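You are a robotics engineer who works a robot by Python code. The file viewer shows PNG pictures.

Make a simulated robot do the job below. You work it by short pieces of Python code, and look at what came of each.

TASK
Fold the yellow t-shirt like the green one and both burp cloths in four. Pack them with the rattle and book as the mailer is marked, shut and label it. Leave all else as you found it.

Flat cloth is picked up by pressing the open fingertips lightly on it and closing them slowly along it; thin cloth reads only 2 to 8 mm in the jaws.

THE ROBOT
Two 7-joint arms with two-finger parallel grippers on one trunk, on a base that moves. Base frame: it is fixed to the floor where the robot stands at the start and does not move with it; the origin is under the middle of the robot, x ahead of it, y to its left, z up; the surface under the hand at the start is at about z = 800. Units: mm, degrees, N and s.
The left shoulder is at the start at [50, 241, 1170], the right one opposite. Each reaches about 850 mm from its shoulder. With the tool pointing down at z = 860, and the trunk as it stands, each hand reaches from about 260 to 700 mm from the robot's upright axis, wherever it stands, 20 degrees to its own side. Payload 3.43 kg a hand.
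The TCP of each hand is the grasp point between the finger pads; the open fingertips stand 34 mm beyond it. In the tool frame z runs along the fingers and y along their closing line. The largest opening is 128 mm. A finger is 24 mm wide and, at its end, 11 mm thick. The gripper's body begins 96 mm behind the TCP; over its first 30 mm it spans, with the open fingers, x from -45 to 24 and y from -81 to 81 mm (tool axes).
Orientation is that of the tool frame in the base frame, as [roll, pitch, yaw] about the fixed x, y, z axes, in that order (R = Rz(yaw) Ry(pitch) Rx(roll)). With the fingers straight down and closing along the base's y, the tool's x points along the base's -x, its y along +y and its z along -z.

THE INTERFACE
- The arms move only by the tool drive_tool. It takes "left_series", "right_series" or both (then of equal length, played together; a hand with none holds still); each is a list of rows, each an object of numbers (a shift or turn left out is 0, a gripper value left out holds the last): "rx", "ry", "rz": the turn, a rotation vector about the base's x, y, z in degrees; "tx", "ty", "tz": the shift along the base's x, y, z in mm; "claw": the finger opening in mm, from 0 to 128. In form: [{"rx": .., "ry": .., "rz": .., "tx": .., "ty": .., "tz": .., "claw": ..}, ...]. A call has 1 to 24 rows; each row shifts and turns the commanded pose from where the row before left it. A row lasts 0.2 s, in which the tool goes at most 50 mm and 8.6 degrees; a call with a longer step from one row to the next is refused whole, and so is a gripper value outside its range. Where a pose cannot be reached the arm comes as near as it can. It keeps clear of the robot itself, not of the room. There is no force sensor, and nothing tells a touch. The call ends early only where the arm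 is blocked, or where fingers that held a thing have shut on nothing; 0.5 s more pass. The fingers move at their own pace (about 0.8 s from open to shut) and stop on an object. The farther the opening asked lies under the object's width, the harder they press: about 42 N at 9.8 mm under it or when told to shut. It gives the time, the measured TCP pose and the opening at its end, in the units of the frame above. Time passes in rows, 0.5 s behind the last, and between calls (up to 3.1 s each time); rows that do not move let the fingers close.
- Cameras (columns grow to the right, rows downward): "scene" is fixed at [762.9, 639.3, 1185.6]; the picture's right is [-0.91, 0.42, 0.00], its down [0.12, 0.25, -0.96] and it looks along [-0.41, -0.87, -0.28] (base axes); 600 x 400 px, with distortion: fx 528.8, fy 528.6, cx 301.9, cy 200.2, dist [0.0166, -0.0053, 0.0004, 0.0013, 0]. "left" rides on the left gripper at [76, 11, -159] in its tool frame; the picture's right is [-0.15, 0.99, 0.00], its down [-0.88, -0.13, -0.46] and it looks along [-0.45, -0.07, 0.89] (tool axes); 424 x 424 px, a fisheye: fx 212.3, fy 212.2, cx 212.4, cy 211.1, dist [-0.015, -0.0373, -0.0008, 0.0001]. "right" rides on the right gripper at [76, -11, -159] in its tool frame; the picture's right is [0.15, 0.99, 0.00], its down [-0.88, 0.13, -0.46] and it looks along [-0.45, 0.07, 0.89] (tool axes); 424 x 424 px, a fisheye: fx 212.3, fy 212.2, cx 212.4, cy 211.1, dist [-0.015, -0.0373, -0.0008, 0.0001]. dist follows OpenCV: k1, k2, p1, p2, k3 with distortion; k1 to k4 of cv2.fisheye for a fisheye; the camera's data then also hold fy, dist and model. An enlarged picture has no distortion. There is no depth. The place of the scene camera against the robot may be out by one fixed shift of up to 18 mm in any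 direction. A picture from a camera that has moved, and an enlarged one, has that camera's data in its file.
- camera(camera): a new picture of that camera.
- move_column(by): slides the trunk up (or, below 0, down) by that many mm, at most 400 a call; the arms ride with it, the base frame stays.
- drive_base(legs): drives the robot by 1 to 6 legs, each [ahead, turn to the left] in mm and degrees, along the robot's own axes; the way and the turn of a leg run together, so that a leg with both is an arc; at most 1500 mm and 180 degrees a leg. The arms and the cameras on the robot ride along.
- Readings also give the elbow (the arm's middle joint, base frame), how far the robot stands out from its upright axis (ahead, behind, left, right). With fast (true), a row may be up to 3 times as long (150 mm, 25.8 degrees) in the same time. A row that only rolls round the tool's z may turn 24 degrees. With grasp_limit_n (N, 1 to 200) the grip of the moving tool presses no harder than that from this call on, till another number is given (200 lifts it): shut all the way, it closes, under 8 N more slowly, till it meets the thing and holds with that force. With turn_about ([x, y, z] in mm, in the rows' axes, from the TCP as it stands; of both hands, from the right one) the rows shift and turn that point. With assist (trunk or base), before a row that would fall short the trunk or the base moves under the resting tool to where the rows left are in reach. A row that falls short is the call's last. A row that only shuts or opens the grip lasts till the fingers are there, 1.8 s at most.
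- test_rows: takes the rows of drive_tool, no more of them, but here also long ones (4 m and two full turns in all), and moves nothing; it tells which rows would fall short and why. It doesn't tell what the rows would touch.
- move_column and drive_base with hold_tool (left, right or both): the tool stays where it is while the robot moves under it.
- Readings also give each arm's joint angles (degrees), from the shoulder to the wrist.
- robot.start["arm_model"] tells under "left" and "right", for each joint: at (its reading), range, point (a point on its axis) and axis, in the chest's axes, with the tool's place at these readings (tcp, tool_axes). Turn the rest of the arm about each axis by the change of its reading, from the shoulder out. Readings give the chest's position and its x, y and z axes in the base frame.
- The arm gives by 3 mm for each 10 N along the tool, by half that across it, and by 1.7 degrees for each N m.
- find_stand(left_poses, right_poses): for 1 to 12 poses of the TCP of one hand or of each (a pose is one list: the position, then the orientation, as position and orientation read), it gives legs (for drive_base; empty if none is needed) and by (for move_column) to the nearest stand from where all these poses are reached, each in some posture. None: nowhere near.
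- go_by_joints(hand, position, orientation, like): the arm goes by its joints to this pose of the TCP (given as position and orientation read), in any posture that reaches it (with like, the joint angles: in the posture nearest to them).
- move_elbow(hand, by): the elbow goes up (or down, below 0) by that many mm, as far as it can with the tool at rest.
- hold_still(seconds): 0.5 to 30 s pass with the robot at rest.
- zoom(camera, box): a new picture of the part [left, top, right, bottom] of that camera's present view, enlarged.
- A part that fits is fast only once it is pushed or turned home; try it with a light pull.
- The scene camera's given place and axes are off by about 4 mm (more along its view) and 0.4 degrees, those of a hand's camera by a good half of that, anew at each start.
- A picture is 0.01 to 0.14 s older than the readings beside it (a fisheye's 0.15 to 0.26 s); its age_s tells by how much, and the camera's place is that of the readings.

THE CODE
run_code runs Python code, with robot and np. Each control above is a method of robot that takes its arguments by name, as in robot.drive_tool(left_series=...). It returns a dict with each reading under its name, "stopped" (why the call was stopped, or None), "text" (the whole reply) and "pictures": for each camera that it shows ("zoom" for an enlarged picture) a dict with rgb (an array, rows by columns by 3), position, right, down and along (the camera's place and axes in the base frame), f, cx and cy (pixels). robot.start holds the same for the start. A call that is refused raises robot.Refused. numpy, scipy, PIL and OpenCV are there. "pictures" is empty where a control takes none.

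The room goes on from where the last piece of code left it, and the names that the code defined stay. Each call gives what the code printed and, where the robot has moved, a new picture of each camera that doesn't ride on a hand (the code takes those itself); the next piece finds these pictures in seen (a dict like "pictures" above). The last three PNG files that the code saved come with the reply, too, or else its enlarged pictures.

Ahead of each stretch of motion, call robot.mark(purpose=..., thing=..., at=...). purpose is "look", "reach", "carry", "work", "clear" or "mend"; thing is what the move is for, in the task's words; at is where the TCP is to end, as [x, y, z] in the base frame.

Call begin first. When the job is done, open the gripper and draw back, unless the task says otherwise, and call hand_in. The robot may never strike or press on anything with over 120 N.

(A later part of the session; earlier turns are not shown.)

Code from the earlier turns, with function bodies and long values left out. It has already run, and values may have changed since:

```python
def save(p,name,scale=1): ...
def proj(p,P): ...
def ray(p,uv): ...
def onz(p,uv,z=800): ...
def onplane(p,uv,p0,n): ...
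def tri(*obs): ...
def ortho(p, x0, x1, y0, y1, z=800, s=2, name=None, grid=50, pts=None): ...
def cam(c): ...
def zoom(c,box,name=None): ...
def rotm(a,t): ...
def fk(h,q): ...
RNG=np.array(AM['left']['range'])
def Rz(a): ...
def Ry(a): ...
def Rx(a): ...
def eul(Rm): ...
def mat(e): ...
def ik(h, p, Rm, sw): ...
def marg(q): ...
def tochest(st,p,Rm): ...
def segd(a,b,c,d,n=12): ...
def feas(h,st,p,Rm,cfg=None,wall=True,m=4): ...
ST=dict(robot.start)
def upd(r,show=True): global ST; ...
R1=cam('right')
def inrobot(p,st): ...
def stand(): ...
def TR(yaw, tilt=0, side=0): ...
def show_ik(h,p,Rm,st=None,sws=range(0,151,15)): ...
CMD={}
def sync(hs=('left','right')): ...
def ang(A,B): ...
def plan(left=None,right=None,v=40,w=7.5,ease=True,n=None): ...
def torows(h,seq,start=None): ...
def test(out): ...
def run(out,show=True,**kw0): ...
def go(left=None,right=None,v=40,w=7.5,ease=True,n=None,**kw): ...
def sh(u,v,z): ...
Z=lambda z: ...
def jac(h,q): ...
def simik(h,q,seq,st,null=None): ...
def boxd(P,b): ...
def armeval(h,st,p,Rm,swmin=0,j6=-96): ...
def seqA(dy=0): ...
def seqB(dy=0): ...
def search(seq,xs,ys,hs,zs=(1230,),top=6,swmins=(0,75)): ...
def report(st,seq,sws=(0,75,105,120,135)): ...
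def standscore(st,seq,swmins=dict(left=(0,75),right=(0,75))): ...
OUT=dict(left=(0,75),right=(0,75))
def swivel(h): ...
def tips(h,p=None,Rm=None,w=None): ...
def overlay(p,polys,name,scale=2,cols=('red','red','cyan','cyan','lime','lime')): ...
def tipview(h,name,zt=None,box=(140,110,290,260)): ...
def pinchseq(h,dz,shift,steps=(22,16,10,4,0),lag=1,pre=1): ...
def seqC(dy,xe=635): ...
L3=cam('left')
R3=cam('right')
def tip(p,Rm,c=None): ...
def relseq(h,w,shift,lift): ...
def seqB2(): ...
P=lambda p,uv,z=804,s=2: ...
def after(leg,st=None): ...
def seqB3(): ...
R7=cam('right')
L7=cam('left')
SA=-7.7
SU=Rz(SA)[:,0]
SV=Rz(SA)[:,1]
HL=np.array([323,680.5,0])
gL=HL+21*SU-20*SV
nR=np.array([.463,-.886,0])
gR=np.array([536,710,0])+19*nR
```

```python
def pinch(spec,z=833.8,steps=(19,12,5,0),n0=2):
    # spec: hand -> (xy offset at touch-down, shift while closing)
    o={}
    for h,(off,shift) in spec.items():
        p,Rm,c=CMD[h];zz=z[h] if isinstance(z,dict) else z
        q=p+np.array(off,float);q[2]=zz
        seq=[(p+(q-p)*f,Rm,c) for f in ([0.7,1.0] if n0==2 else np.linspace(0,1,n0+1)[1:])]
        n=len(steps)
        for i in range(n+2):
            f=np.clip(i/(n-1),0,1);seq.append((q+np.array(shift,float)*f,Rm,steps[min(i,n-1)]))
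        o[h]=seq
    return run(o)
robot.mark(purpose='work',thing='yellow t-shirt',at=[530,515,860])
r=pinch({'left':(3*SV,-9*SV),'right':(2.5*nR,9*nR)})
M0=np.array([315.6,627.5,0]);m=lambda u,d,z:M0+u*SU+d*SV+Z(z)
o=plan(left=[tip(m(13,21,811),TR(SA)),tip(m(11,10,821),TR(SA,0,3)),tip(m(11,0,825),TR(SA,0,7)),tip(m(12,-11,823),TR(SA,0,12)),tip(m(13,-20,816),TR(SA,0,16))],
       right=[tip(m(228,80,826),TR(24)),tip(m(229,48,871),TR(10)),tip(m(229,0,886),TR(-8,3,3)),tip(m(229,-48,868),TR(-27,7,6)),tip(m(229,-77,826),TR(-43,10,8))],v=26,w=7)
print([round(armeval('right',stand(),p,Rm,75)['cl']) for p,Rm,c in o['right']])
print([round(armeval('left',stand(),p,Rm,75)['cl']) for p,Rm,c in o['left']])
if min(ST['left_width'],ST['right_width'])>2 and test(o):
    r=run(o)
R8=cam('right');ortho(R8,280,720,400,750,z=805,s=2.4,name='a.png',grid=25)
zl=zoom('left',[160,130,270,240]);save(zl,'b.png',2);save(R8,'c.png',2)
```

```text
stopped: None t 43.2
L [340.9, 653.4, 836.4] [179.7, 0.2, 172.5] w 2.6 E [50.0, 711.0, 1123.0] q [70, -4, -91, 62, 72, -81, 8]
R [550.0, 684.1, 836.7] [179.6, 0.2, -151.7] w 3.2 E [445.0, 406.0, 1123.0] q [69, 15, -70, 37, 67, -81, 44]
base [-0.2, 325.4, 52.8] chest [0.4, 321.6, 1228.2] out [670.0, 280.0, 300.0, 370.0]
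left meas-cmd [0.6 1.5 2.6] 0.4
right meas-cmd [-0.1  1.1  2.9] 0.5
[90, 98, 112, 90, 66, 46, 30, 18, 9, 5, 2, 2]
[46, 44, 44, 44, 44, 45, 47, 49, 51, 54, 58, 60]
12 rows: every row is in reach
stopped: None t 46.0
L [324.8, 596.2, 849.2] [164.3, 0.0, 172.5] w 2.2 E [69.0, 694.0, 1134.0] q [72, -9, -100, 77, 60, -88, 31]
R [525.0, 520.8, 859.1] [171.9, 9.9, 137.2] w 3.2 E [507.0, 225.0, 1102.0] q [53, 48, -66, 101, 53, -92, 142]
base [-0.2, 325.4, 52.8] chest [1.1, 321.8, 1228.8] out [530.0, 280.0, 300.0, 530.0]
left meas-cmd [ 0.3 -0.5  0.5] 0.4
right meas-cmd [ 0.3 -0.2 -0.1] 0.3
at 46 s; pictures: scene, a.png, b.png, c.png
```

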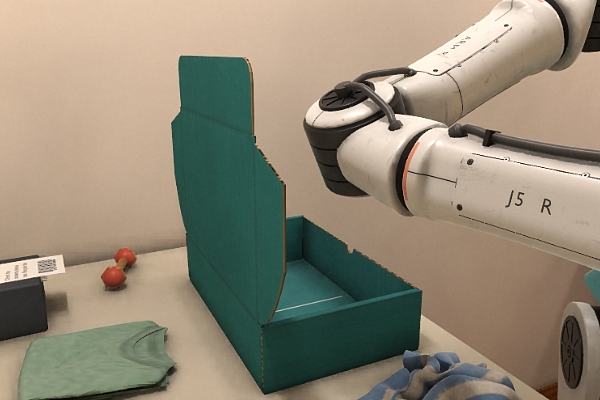

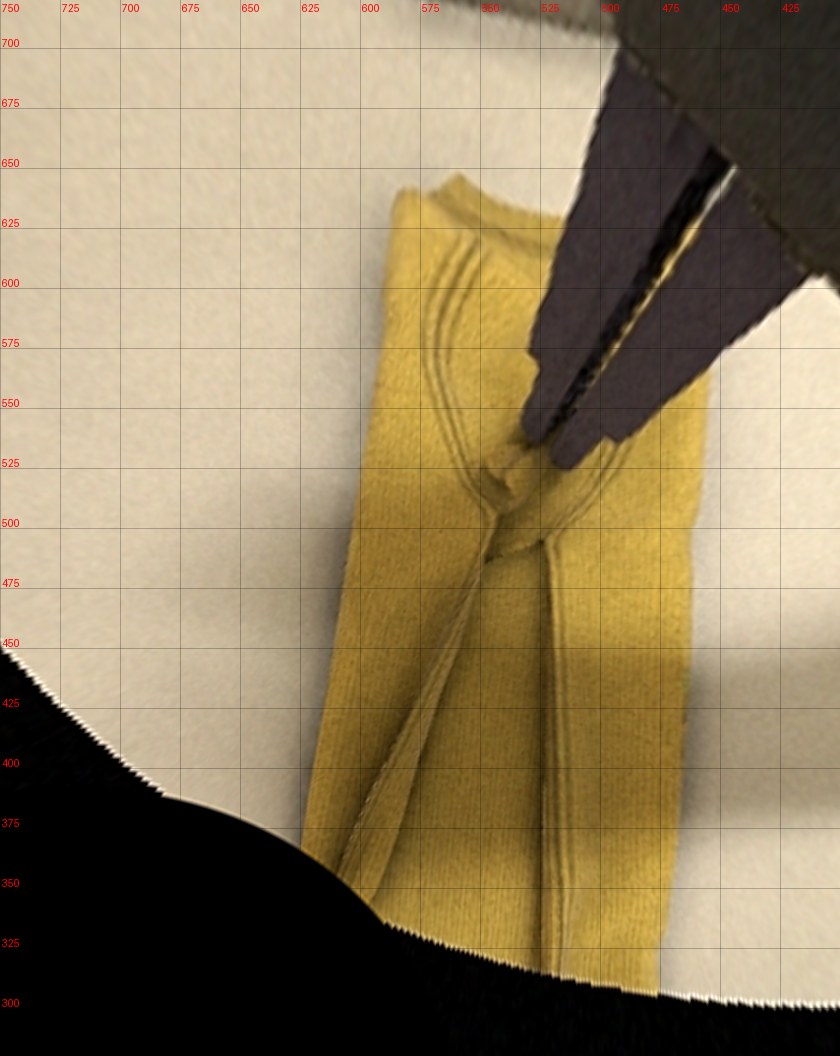

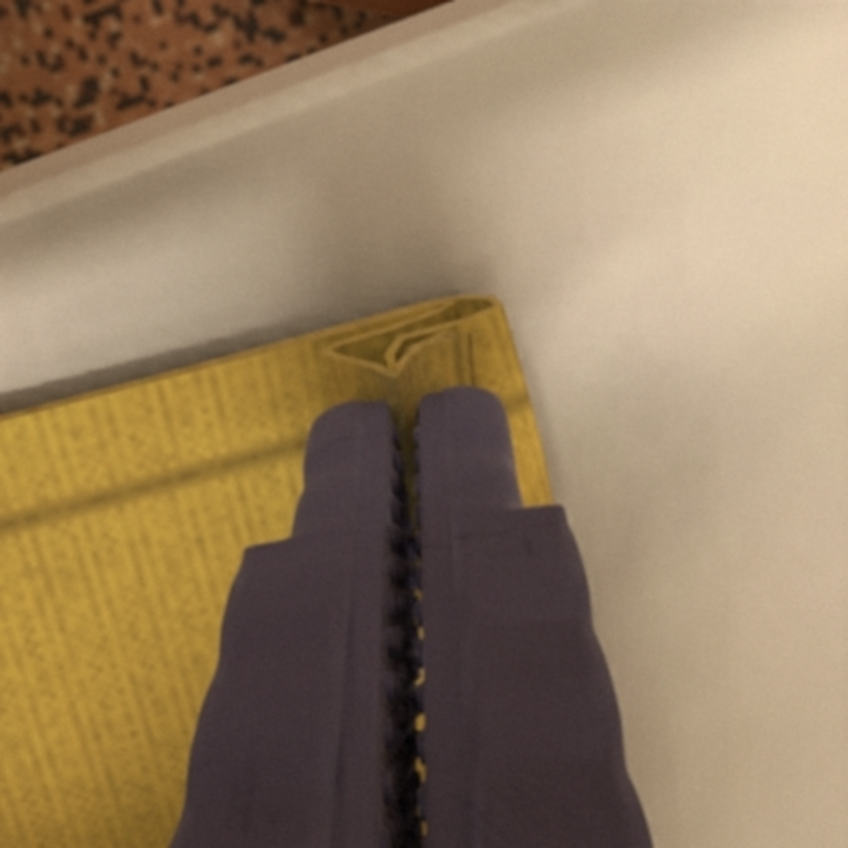

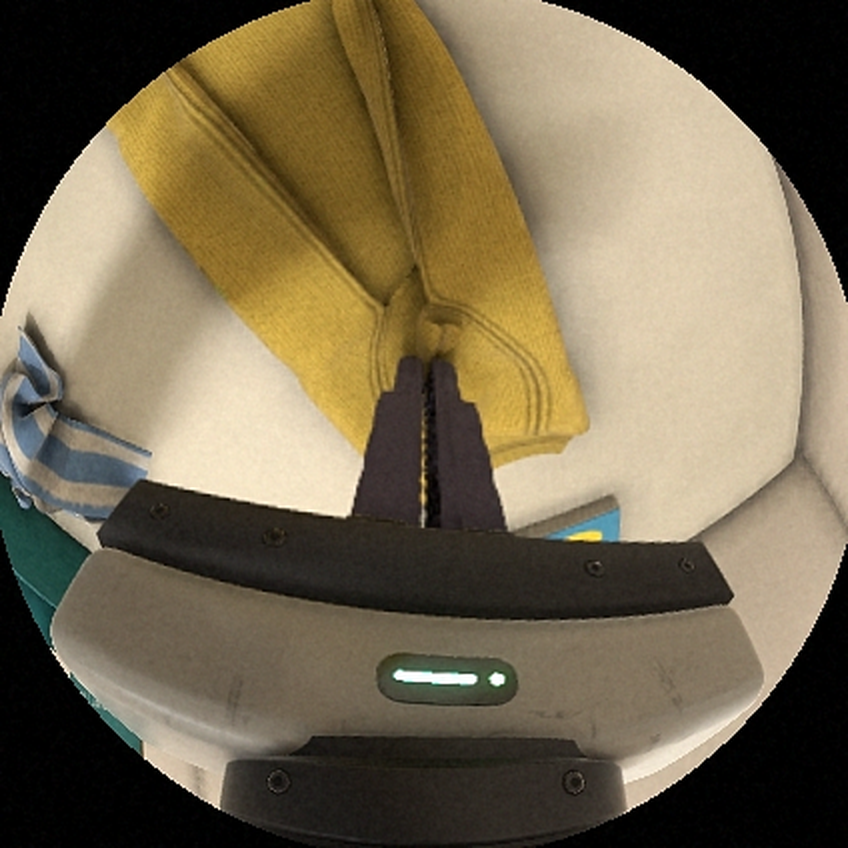

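```python
robot.mark(purpose='clear',thing='yellow t-shirt',at=[480,470,890])
Rl=CMD['left'][1];Rr=CMD['right'][1]
tl=CMD['left'][0]+34*Rl[:,2];tr=CMD['right'][0]+34*Rr[:,2]
dl=-SV;dr=-Rz(-43)[:,1]
def T(t,d,s,z,Rm,c): q=t+d*s;q[2]=z;return tip(q,Rm,c)
seqL=[T(tl,dl,12,816,Rl,None),T(tl,dl,12,817,Rl,32),T(tl,dl,8,818,Rl,32),T(tl,dl,5,818,TR(SA,0,12),32),T(tl,dl,5,818,TR(SA,0,7),32),T(tl,dl,20,816,TR(SA,0,2),32),T(tl,dl,40,816,TR(SA),32),T(tl,dl,58,820,TR(SA),32),T(tl,dl,68,842,TR(SA),32),T(tl,dl,68,858,TR(SA),32)]
seqR=[T(tr,dr,2,823,Rr,None),T(tr,dr,2,823,Rr,36),T(tr,dr,-2,822,Rr,36),T(tr,dr,-7,821,Rr,36),T(tr,dr,-7,820,TR(-43,10,3),36),T(tr,dr,10,819,TR(-43,10,0),36),T(tr,dr,32,818,TR(-43,10,0),36),T(tr,dr,54,820,TR(-43,10,0),36),T(tr,dr,66,842,TR(-43,10,0),36),T(tr,dr,70,858,TR(-43,10,0),36)]
seqL=[(p,R_,c if c is not None else CMD['left'][2]) for p,R_,c in seqL];seqR=[(p,R_,c if c is not None else CMD['right'][2]) for p,R_,c in seqR]
o={'left':seqL,'right':seqR}
print([round(armeval('right',stand(),p,Rm,73)['cl']) for p,Rm,c in o['right']])
print(CMD['left'][2],CMD['right'][2]);ok=test(o)
```

```text
[2, 2, 2, 2, 7, 6, 4, 3, 16, 13]
0 0
10 rows: every row is in reach
at 46 s; pictures: scene
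```

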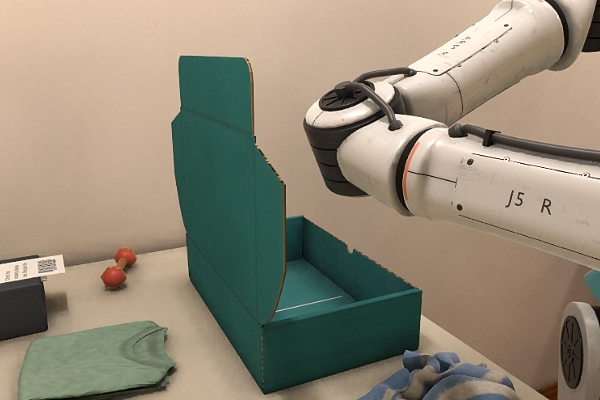

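```python
r=run({h:o[h][:5] for h in o})
zl=zoom('left',[160,130,270,240]);save(zl,'a.png',2)
zr=zoom('right',[150,120,280,250]);save(zr,'b.png',2)
R9=cam('right');ortho(R9,280,720,400,750,z=805,s=2.4,name='c.png',grid=25)
```

```text
stopped: None t 47.8
L [325.4, 597.1, 852.2] [173.3, 0.0, 172.5] w 32.3 E [57.0, 706.0, 1129.0] q [71, -6, -95, 76, 66, -86, 24]
R [531.7, 528.1, 853.7] [176.8, 9.9, 137.1] w 36.2 E [504.0, 246.0, 1099.0] q [54, 45, -66, 93, 56, -94, 138]
base [-0.2, 325.4, 52.8] chest [1.0, 321.6, 1228.8] out [550.0, 280.0, 300.0, 520.0]
left meas-cmd [0.8 0.2 0.5] 0.4
right meas-cmd [ 0.2 -0.3  0.3] 0.3
at 48 s; pictures: scene, a.png, b.png, c.png
```

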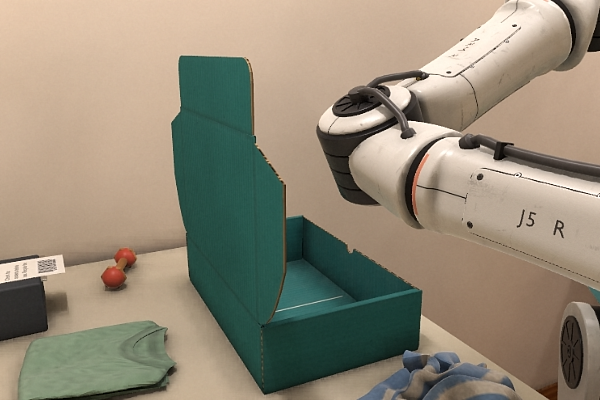

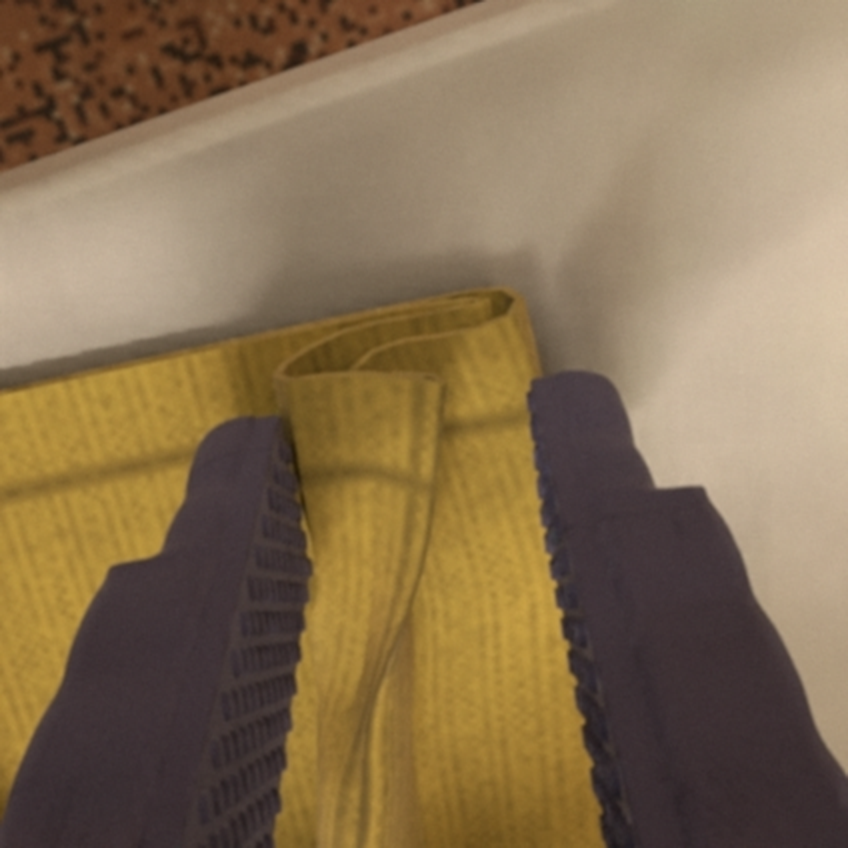

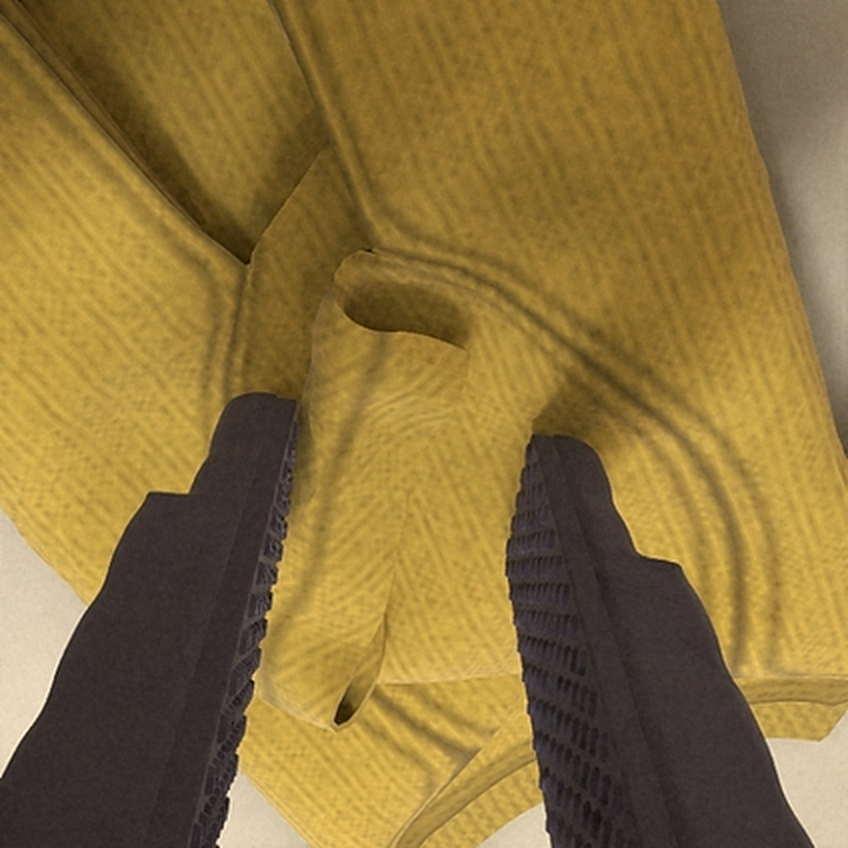

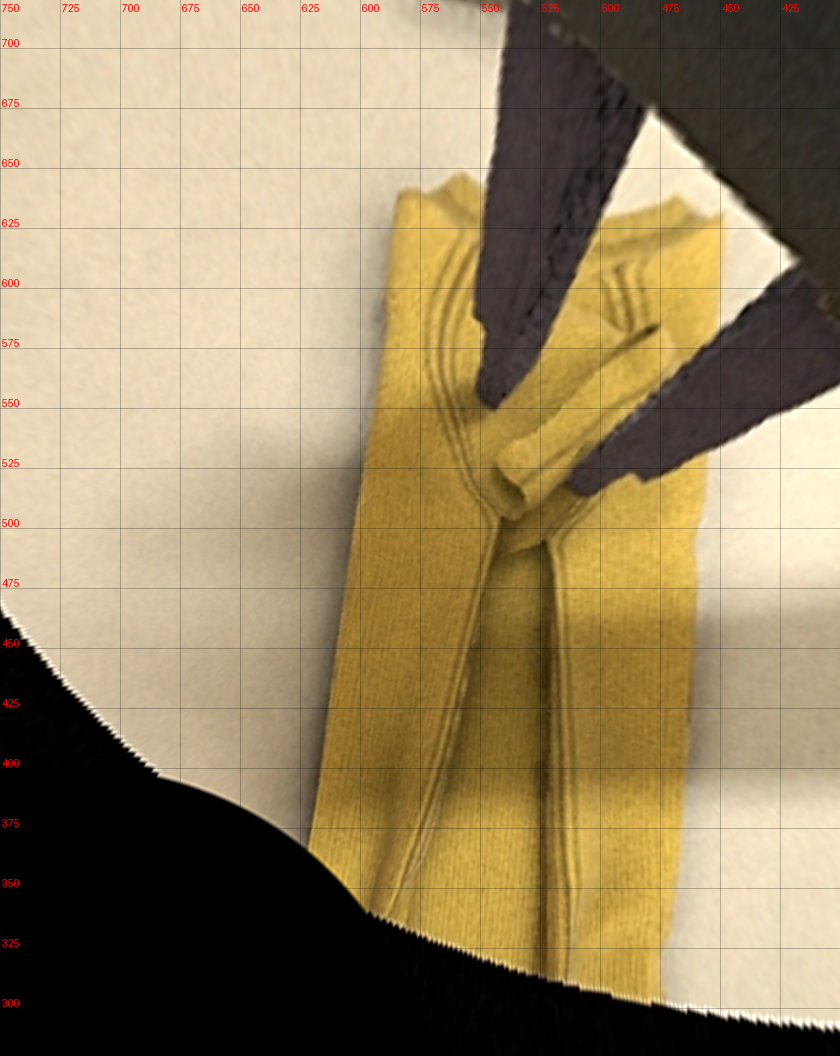

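```python
sL=[T(tl,dl,18,815,TR(SA,0,2),32),T(tl,dl,38,814.5,TR(SA),32),T(tl,dl,56,815,TR(SA),32),T(tl,dl,66,830,TR(SA),32),T(tl,dl,68,858,TR(SA),32)]
sR=[T(tr,dr,6,816.5,TR(-43,10,0),36),T(tr,dr,28,816,TR(-43,10,0),36),T(tr,dr,52,816,TR(-43,10,0),36),T(tr,dr,66,832,TR(-43,10,0),36),T(tr,dr,70,862,TR(-43,10,0),36)]
r=run({'left':sL,'right':sR})
zl=zoom('left',[150,100,290,240]);save(zl,'a.png',2)
R9=cam('right');ortho(R9,280,720,400,750,z=805,s=2.4,name='c.png',grid=25);save(R9,'b.png',2)
L9=cam('left')
```

```text
stopped: None t 49.3
L [316.7, 539.1, 892.2] [-180.0, 0.2, 172.5] w 32.3 E [63.0, 702.0, 1137.0] q [72, -8, -90, 82, 72, -89, 29]
R [480.3, 473.1, 895.5] [179.8, 10.0, 137.3] w 36.2 E [512.0, 207.0, 1114.0] q [53, 52, -63, 111, 63, -102, 148]
base [-0.3, 325.4, 52.8] chest [1.1, 321.9, 1228.4] out [480.0, 280.0, 300.0, 550.0]
left meas-cmd [0.  0.5 0.2] 0.3
right meas-cmd [ 0.1 -0.2  0. ] 0.4
at 49 s; pictures: scene, a.png, c.png, b.png
```

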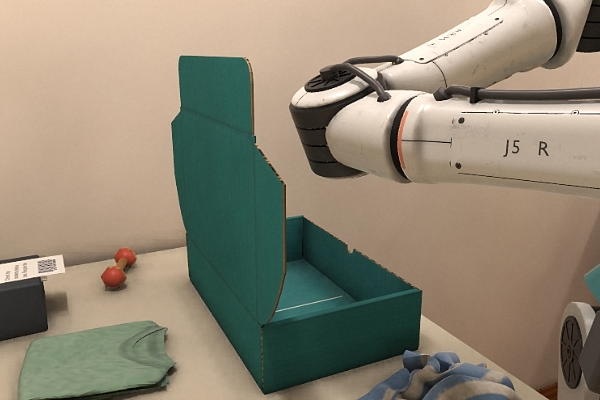

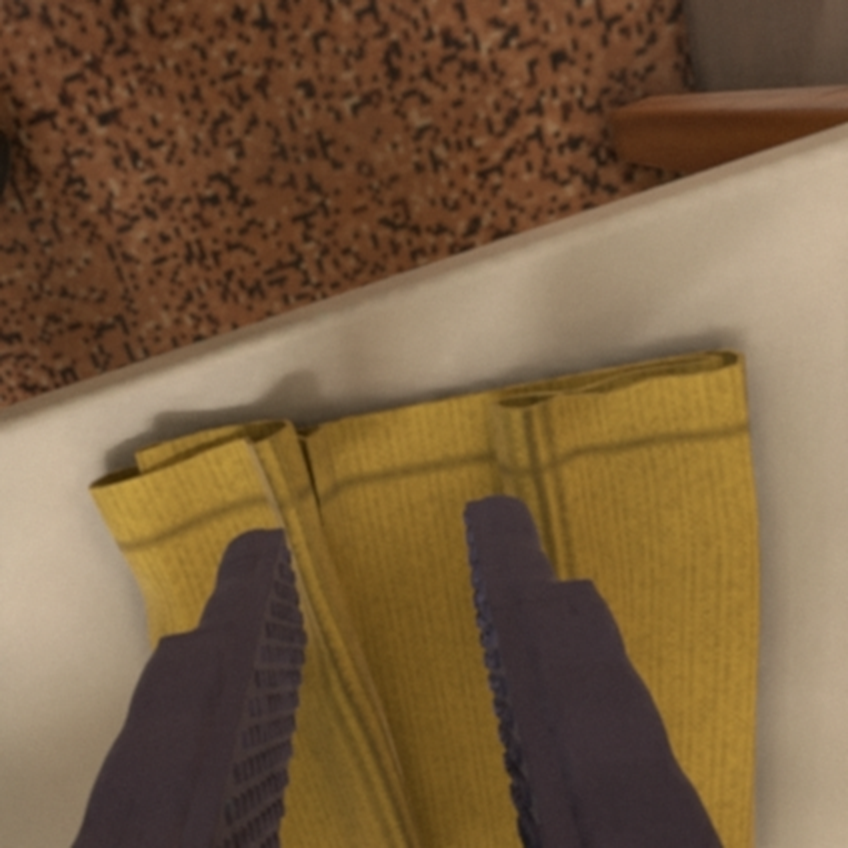

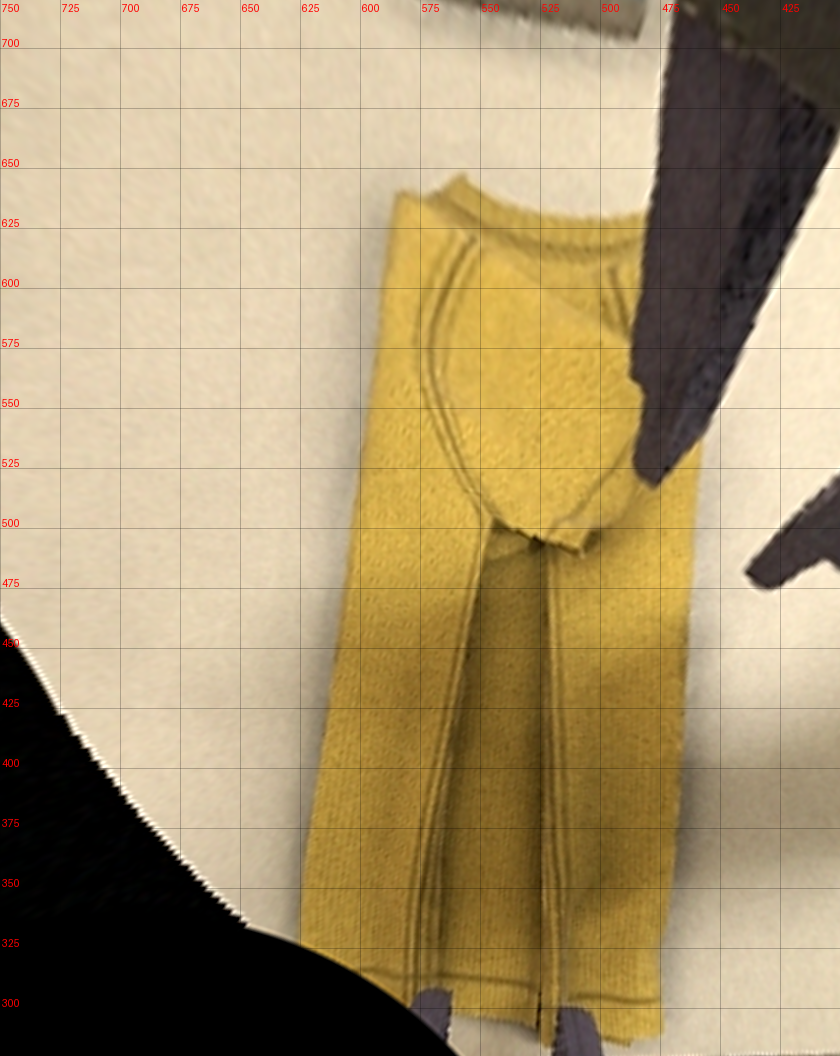

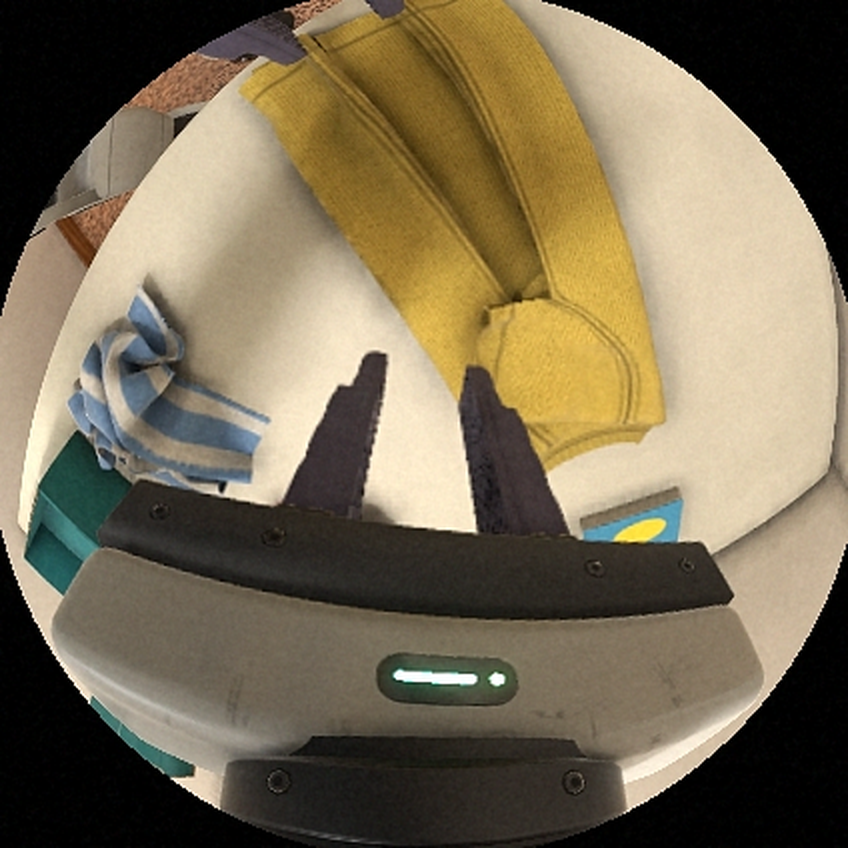

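```python
SA=-5.5;SU=Rz(SA)[:,0];SV=Rz(SA)[:,1];SO=np.array([299.5,551,0])
def lr(u,z,fw=0,vv=52,out=4):
    # both hands closing along the strip, cameras outward; fw>0: fingers point to the collar
    return (tip(sh(u,vv,z),TR(SA-90,out,fw))[:2],tip(sh(u,-vv,z),TR(SA+90,out,-fw))[:2])
def seqC2(fw): return [lr(22,802),lr(100,880),lr(190,900,fw*0.4),lr(300,830,fw),lr(330,825,fw)]
seqCarry=[(None,([470,535,836],TR(84))),(None,([470,530,1030],TR(60))),(None,([450,250,1110],TR(20,15))),(None,([420,58,1110],TR(0,20))),(None,([530,58,850],TR(0,30)))]
seqBook=[(None,tip([775,530,812],TR(15,30))[:2]),(None,([450,-115,980],TR(-20))),(None,([460,-115,840],TR(-20)))]
xs=range(-10,111,15);ys=range(190,321,15);hs=(20,25,30,35,40)
for fw in (15,25,35):
    print(fw);search(seqC2(fw),xs,ys,hs,swmins=OUT,top=4)
search(seqCarry,xs,ys,hs,swmins=OUT,top=4)
search(seqC2(25)+seqCarry,xs,ys,hs,swmins=OUT,top=4)
search(seqBook,xs,ys,hs,swmins=OUT,top=4)
```

```text
15
((19, 'arms4'), (80, 205, 25, 1230))
((18, 'arms4'), (65, 205, 25, 1230))
((18, 'arms4'), (95, 190, 25, 1230))
((17, 'arms4'), (65, 190, 25, 1230))

25
((18, 'arms4'), (35, 220, 25, 1230))
((18, 'arms4'), (35, 235, 30, 1230))
((17, 'left1 frame sw75'), (20, 220, 20, 1230))
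((17, 'arms4'), (20, 220, 25, 1230))

35
((16, 'left0 frame sw75'), (-10, 235, 20, 1230))
((16, 'arms4'), (5, 235, 25, 1230))
((16, 'arms4'), (5, 250, 30, 1230))
((16, 'arms4'), (20, 235, 25, 1230))

((-999, 'right0 reach'), (-10, 190, 20, 1230))
((-999, 'right0 reach'), (-10, 190, 25, 1230))
((-999, 'right0 reach'), (-10, 190, 30, 1230))
((-999, 'right0 reach'), (-10, 190, 35, 1230))

((-999, 'right3 reach'), (-10, 190, 20, 1230))
((-999, 'left4 reach'), (-10, 190, 25, 1230))
((-999, 'left3 reach'), (-10, 190, 30, 1230))
((-999, 'left3 reach'), (-10, 190, 35, 1230))

((-999, 'right0 reach'), (-10, 190, 20, 1230))
((-999, 'right0 reach'), (-10, 190, 25, 1230))
((-999, 'right0 reach'), (-10, 190, 30, 1230))
((-999, 'right0 reach'), (-10, 190, 35, 1230))
at 49 s; pictures: none, as the robot has not moved
```

```python
s=(65,205,25,1230)
report(s,seqC2(20),sws=(0,80))
for pl,pr in seqCarry+seqBook:
    print(np.round(pr[0]));show_ik('right',pr[0],pr[1],s,sws=[60,80,100,120])
```

```text
0 l  | sw65 frame 57 m21 E[39, 701, 1058] | sw80 frame 28 m32 E[51, 728, 1111]
0 r  | sw50 flap 118 m10 E[385, 187, 1045] | sw80 flap 83 m10 E[427, 204, 1121]
1 l  | sw75 frame 23 m22 E[124, 717, 1134] | sw80 frame 18 m26 E[126, 722, 1152]
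1 r  | sw65 flap 63 m16 E[447, 177, 1116] | sw80 lid 49 m18 E[462, 179, 1159]
2 l  | sw60 frame 63 m20 E[172, 677, 1104] | sw80 frame 39 m33 E[172, 701, 1165]
2 r  | sw70 lid 44 m20 E[464, 167, 1143] | sw80 lid 36 m20 E[472, 167, 1170]
3 l  | sw10 wall 170 m22 E[225, 536, 1027] | sw80 frame 92 m45 E[220, 650, 1132]
3 r  | sw10 flap 126 m4 E[360, 200, 1036] | sw80 lid 48 m19 E[460, 168, 1134]
4 l  | sw10 wall 172 m20 E[250, 532, 1056] | sw80 frame 129 m37 E[248, 618, 1136]
4 r  | sw10 flap 109 m4 E[373, 204, 1050] | sw80 lid 51 m18 E[458, 172, 1135]
[470 535 836]
60 [ 68 -28 -74  19  58 -80 -11] m -5.0 E [ 366.  260. 1134.]
80 [ 71 -28 -92  19  78 -77 -10] m -5.0 E [ 371.  261. 1144.]
100 [  75  -28 -110   19   97  -73  -10] m -5.0 E [ 372.  263. 1155.]
120 [  78  -30 -128   19  117  -70  -11] m -7.0 E [ 370.  267. 1165.]
[ 470  530 1030]
60 [  83  -21  -63   42   63 -104   23] m 2.0 E [ 415.  241. 1203.]
80 [ 90 -18 -79  42  82 -97  25] m 5.0 E [ 424.  235. 1233.]
100 [ 97 -18 -96  42 101 -90  25] m 5.0 E [ 423.  233. 1264.]
120 [ 104  -20 -112   42  119  -83   22] m 3.0 E [ 413.  236. 1294.]
[ 450  250 1110]
60 [  74   25  -50  128   81 -127   94] m -12.0 E [ 516.   17. 1164.]
80 [  92   35  -68  128   90 -109   96] m 6.0 E [ 521.  -26. 1245.]
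100 [113  38 -90 128  98 -91  94] m 16.0 E [ 500.  -52. 1330.]
120 [ 135   34 -113  128  107  -73   90] m 16.0 E [ 457.  -55. 1411.]
[ 420   58 1110]
60 [  64   60  -22  155  106 -128  111] m -13.0 E [ 464. -165. 1174.]
80 [  96   75  -58  155  106 -109  105] m -11.0 E [ 424. -219. 1251.]
100 [ 168   72 -133  155  108  -91   99] m -11.0 E [ 367. -241. 1332.]
120 [-168   56 -161  155  112  -72   92] m -102.0 E [ 301. -230. 1409.]
[530  58 850]
60 [-12  51 -18 135  14 -86  68] m 9.0 E [ 292. -217. 1031.]
80 [  6  67 -42 135  19 -81  86] m 9.0 E [ 357. -234. 1099.]
100 [  58   74 -100  135   22  -74  104] m 9.0 E [ 416. -219. 1171.]
120 [ 100   63 -147  135   23  -67  122] m -0.0 E [ 465. -173. 1239.]
[759. 526. 841.]
unreachable
[ 450 -115  980]
60 [ -39   52   56  136   76 -117   58] m -2.0 E [ 226. -267. 1085.]
80 [-69  60  73 136  84 -98  62] m -3.0 E [ 215. -298. 1175.]
100 [-107   62   98  136   91  -80   63] m -41.0 E [ 220. -300. 1270.]
120 [-140   56  119  136   98  -61   61] m -74.0 E [ 239. -274. 1360.]
[ 460 -115  840]
60 [ -37   40   34  125   50 -100   46] m 15.0 E [ 186. -232. 1034.]
80 [-51  54  34 125  60 -86  56] m 15.0 E [ 210. -278. 1109.]
100 [-74  68  45 125  67 -70  65] m -8.0 E [ 249. -298. 1188.]
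120 [-127   76   86  125   72  -53   72] m -61.0 E [ 300. -289. 1262.]
at 49 s; pictures: none, as the robot has not moved
```

```python
RNG[1,0]=-14
pick=[(None,([478,533,840],TR(84))),(None,([470,520,1030],TR(60)))]
xs=range(0,91,10);ys=range(200,301,10);hs=(24,27,30,33,36,39)
for fw in (20,28):
    print(fw);search(seqC2(fw)+pick,xs,ys,hs,swmins=OUT,top=8)
```

```text
20
((19, 'arms3'), (50, 230, 30, 1230))
((17, 'right2 lid sw75'), (60, 220, 30, 1230))
((14, 'left1 frame sw75'), (50, 240, 30, 1230))
((13, 'right2 lid sw75'), (60, 230, 30, 1230))
((10, 'left1 frame sw75'), (40, 240, 27, 1230))
((9, 'left1 frame sw75'), (60, 240, 30, 1230))
((9, 'right2 lid sw75'), (70, 220, 30, 1230))
((6, 'left1 frame sw75'), (50, 250, 30, 1230))

28
((19, 'left0 frame sw75'), (30, 250, 33, 1230))
((18, 'arms3'), (20, 240, 30, 1230))
((18, 'arms3'), (30, 240, 30, 1230))
((18, 'arms4'), (40, 240, 30, 1230))
((18, 'arms3'), (40, 240, 33, 1230))
((17, 'arms4'), (30, 230, 30, 1230))
((17, 'arms4'), (40, 230, 30, 1230))
((17, 'arms3'), (40, 230, 33, 1230))
at 49 s; pictures: none, as the robot has not moved
```

```python
def rf(x,y,z,st=None):
    st=st or stand();return Rz(st[2])@np.array([x,y,0.])+[st[0],st[1],z]
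hd=stand()[2]
robot.mark(purpose='reach',thing='yellow t-shirt',at=[316,497,836])
o=plan(left=[(rf(400,20,925),TR(hd-95),28),(rf(400,60,935),TR(hd-126),28)],right=[(rf(400,-240,925),TR(hd-20),28),(rf(380,-150,935),TR(hd+53),28)],w=8.4,ease=False)
print([round(armeval('right',stand(),p,Rm,73)['cl']) for p,Rm,c in o['right']])
print([round(armeval('left',stand(),p,Rm,73)['cl']) for p,Rm,c in o['left']])
test(o)
```

```text
[10, 8, 7, 8, 7, 7, 8, 9, 11, 14, 19, 21, 22, 24, 28, 32, 38, 44]
[40, 37, 38, 41, 41, 34, 28, 23, 20, 17, 10, 8, 6, 4, 3, 2, 1, 1]
18 rows: every row is in reach
at 49 s; pictures: scene
```

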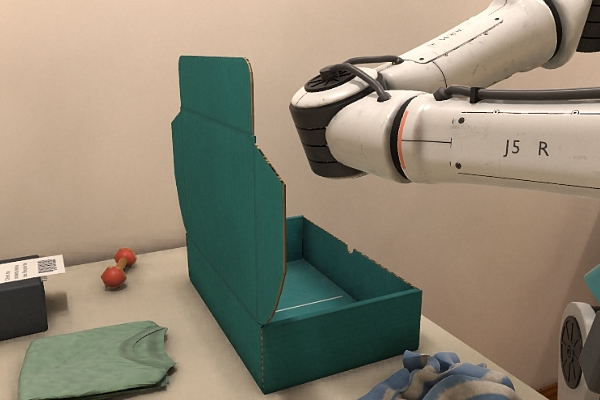

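```python
ortho(R3,300,540,140,380,z=835,s=3,name='a.png',grid=25)
ortho(R1,300,540,140,380,z=835,s=3,name='b.png',grid=25)
ortho(L3,300,540,140,380,z=835,s=3,name='c.png',grid=25)
```

```text
at 49 s; pictures: a.png, b.png, c.png
```

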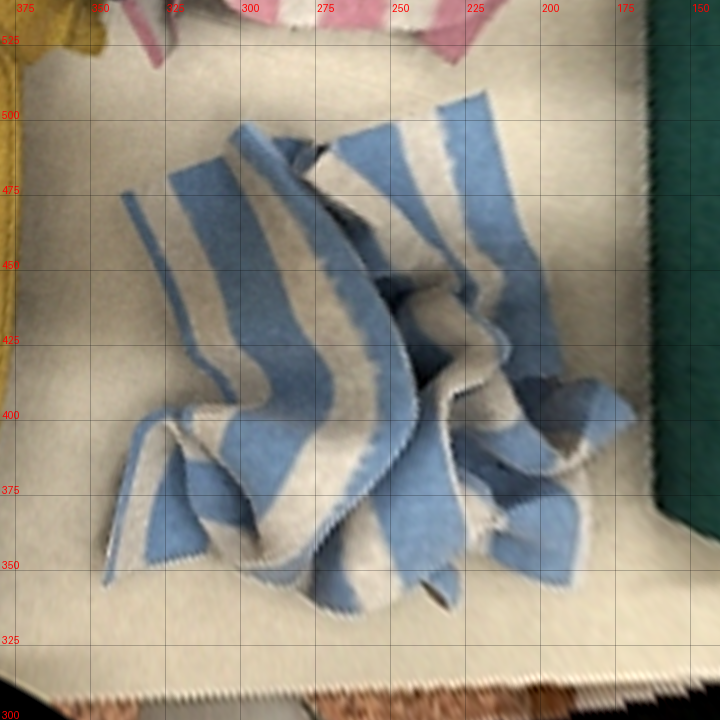

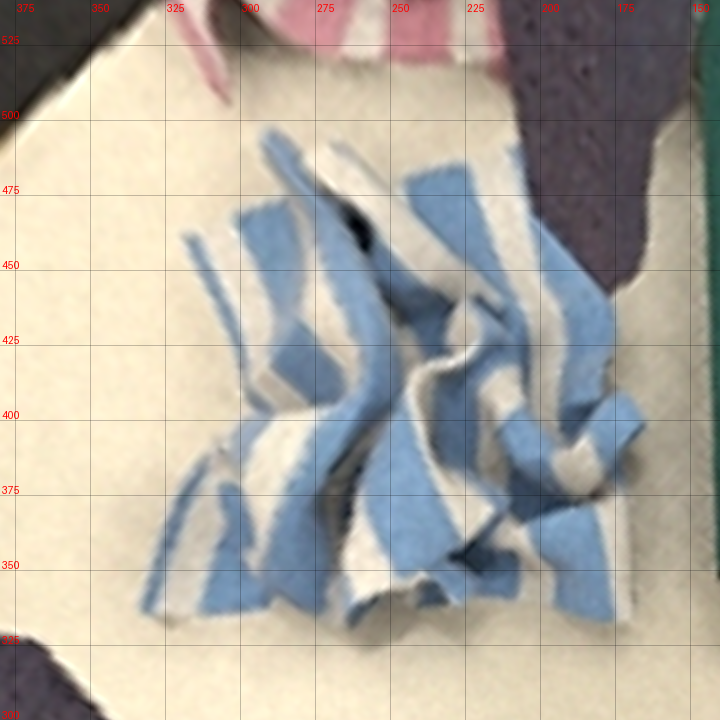

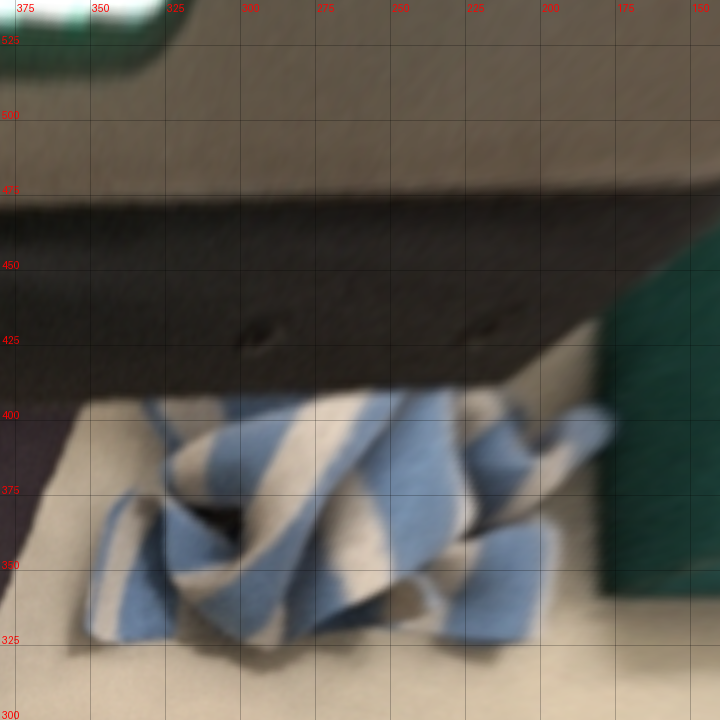

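```python
def base(legs,**kw):
    r=upd(robot.drive_base(legs=legs,**kw))
    for h in CMD: CMD[h][0]=np.array(ST[h+'_position'],float);CMD[h][1]=mat(ST[h+'_orientation'])
    return r
def clear(o,sw=75):
    for h in o:
        es=[armeval(h,stand(),p,Rm,sw) for p,Rm,c in o[h]]
        print(h,[None if e is None else round(e['cl']) for e in es], min([e for e in es if e],key=lambda e:e['cl'])['k'] if any(es) else '')
base([[-200,0]])
hd=stand()[2]
o=plan(left=[(rf(410,40,925),TR(hd-95),28),(rf(420,110,935),TR(hd-126),28)],right=[(rf(400,-230,935),TR(hd-20),28),(rf(380,-110,935),TR(hd+53),28)],w=8.4,ease=False)
clear(o)
if test(o): run(o)
```

```text
stopped: None t 51.1
L [195.2, 379.3, 892.4] [-180.0, 0.2, 172.5] w 32.3 E [-58.0, 542.0, 1137.0] q [72, -8, -90, 82, 72, -89, 29]
R [358.7, 313.1, 895.5] [179.9, 10.1, 137.3] w 36.2 E [390.0, 47.0, 1114.0] q [53, 52, -63, 111, 63, -102, 147]
base [-119.5, 163.0, 52.7] chest [-120.8, 161.8, 1228.5] out [480.0, 280.0, 300.0, 550.0]
left [240, 229, 217, 206, 197, 190, 183, 178, 174, 171, 163, 160, 158, 156, 155, 154, 153, 152] door
right [102, 101, 101, 100, 99, 104, 103, 103, 103, 103, 103, 104, 105, 107, 109, 113, 117, 123] lid
18 rows: every row is in reach
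stopped: None t 55.2
L [45.7, 561.7, 934.4] [179.8, -0.1, 106.8] w 29.4 E [-241.0, 652.0, 1183.0] q [80, 33, -89, 107, 81, -88, -52]
R [196.3, 397.3, 934.9] [-179.9, -0.2, -74.3] w 29.4 E [375.0, 161.0, 1127.0] q [67, 33, -75, 115, 73, -100, 25]
base [-119.9, 162.5, 52.7] chest [-120.8, 161.6, 1228.7] out [500.0, 280.0, 450.0, 460.0]
left meas-cmd [-0.4 -0.9 -0.6] 0.2
right meas-cmd [-0.6 -0.2 -0.1] 0.2
at 55 s; pictures: scene
```

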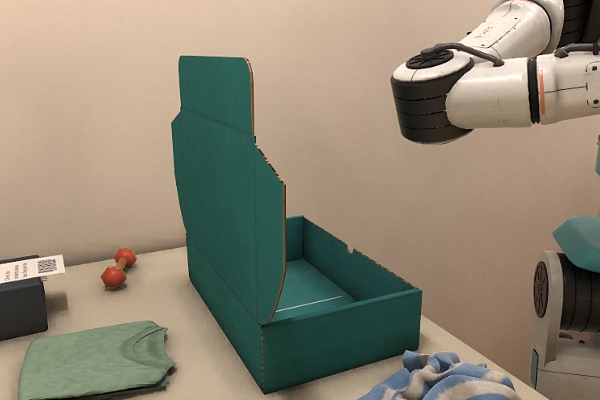

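```python
base([[0,-41.7],[181,20]])
La=cam('left');Ra=cam('right');save(La,'a.png',2);save(Ra,'b.png',2)
report(stand(),seqC2(24)+pick,sws=(0,80))
```

```text
stopped: None t 62.7
L [353.1, 537.9, 934.8] [180.0, -0.1, 85.2] w 29.4 E [120.0, 727.0, 1183.0] q [80, 33, -89, 107, 81, -88, -52]
R [432.6, 329.0, 934.5] [-179.9, -0.2, -96.2] w 29.4 E [511.0, 43.0, 1127.0] q [67, 33, -75, 115, 73, -100, 25]
base [46.5, 227.3, 31.0] chest [50.6, 227.5, 1228.6] out [500.0, 280.0, 450.0, 460.0]
0 l  | sw65 frame 47 m22 E[42, 711, 1061] | sw80 frame 20 m33 E[54, 735, 1112]
0 r  | sw55 flap 87 m13 E[416, 197, 1042] | sw80 flap 57 m13 E[453, 215, 1116]
1 l  | sw70 frame 32 m20 E[122, 708, 1122] | sw80 frame 22 m26 E[125, 718, 1154]
1 r  | sw70 lid 38 m20 E[475, 183, 1121] | sw80 lid 29 m21 E[486, 185, 1154]
2 l  | sw55 frame 75 m20 E[163, 665, 1099] | sw80 frame 45 m35 E[163, 695, 1167]
2 r  | sw75 lid 20 m21 E[490, 172, 1147] | sw80 lid 16 m24 E[494, 172, 1163]
3 l  | sw10 wall 168 m6 E[202, 544, 1041] | sw80 frame 100 m24 E[203, 641, 1132]
3 r  | sw40 flap 81 m16 E[422, 173, 1031] | sw80 lid 24 m24 E[484, 167, 1124]
4 l  | sw15 wall 171 m4 E[230, 544, 1082] | sw80 frame 145 m15 E[232, 598, 1137]
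4 r  | sw10 flap 121 m4 E[364, 207, 1007] | sw80 lid 24 m24 E[484, 166, 1123]
5 r  | sw40 flap 103 m3 E[401, 242, 1072] | sw80 flap 75 m8 E[441, 240, 1133]
6 r  | sw90 lid 73 m15 E[475, 220, 1248] | sw90 lid 73 m15 E[475, 220, 1248]
at 63 s; pictures: scene, a.png, b.png
```

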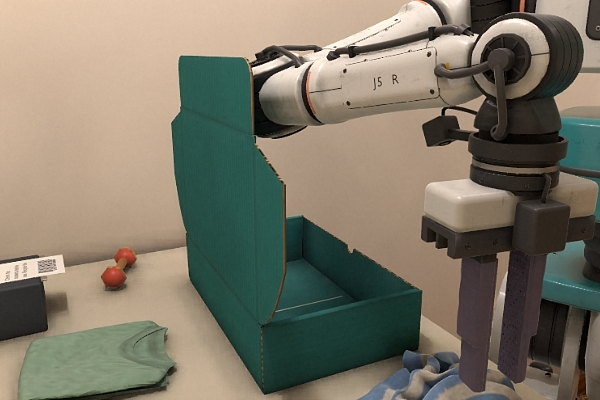

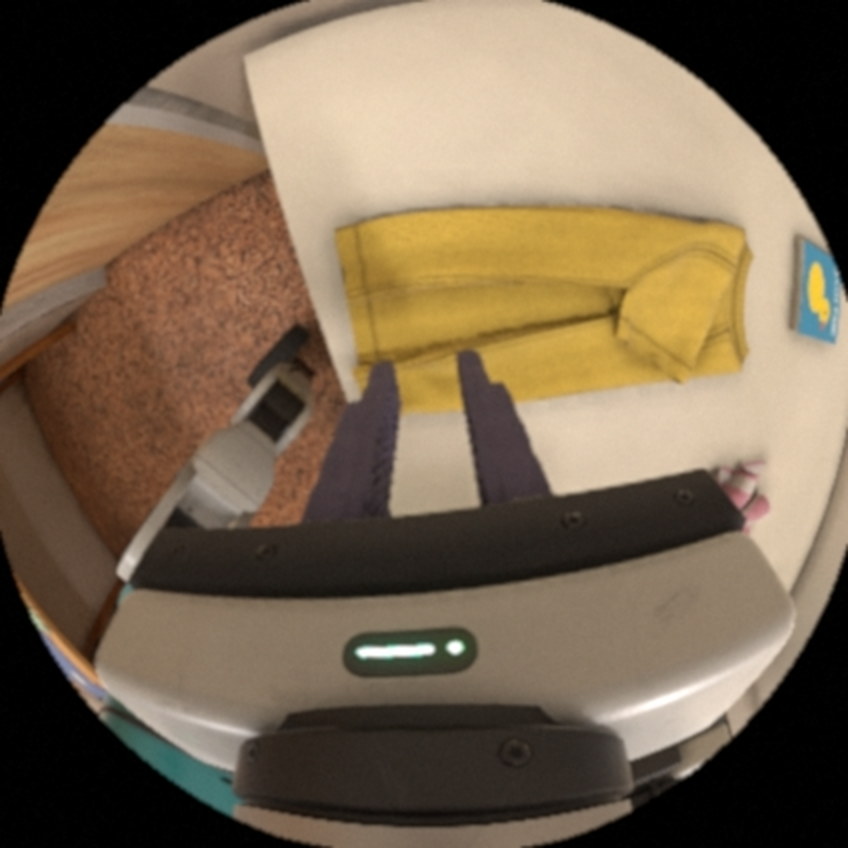

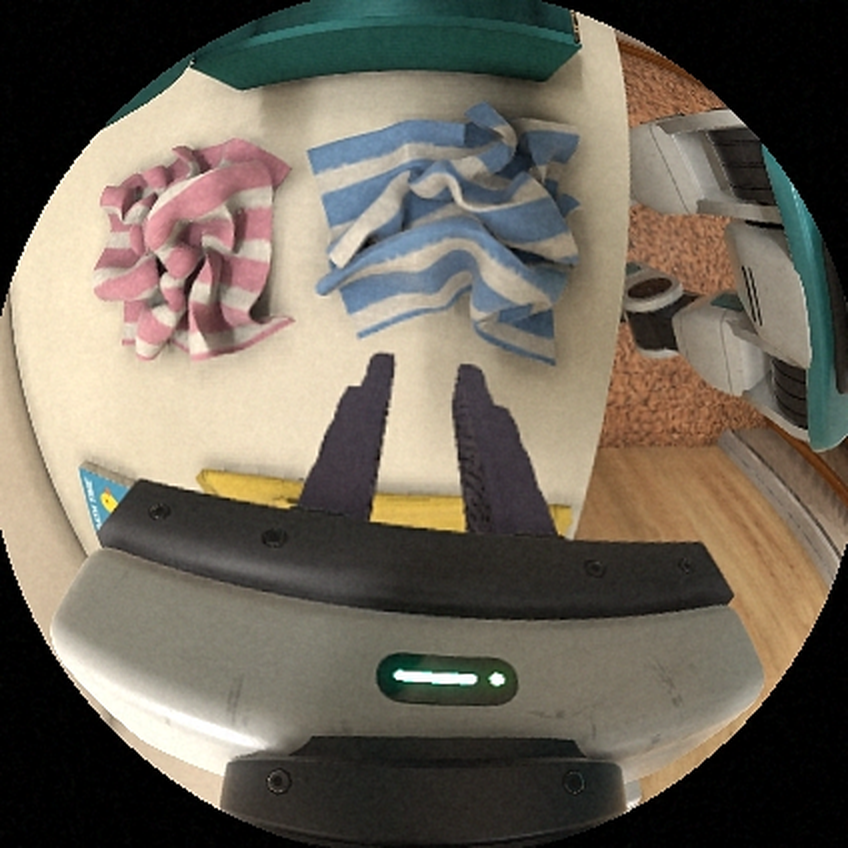

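```python
ortho(La,260,720,400,700,z=804,s=2.2,name='a.png',grid=25)
ZPa=zoom('right',[35,55,160,190]);save(ZPa,'b.png',2)
ZBa=zoom('right',[145,45,300,195]);save(ZBa,'c.png',2)
ZP2=zoom('right',[40,60,110,130]);ZP3=zoom('right',[40,120,110,190]);ZP4=zoom('right',[90,60,160,130]);ZP5=zoom('right',[90,120,160,190])
```

```text
at 63 s; pictures: a.png, b.png, c.png
```

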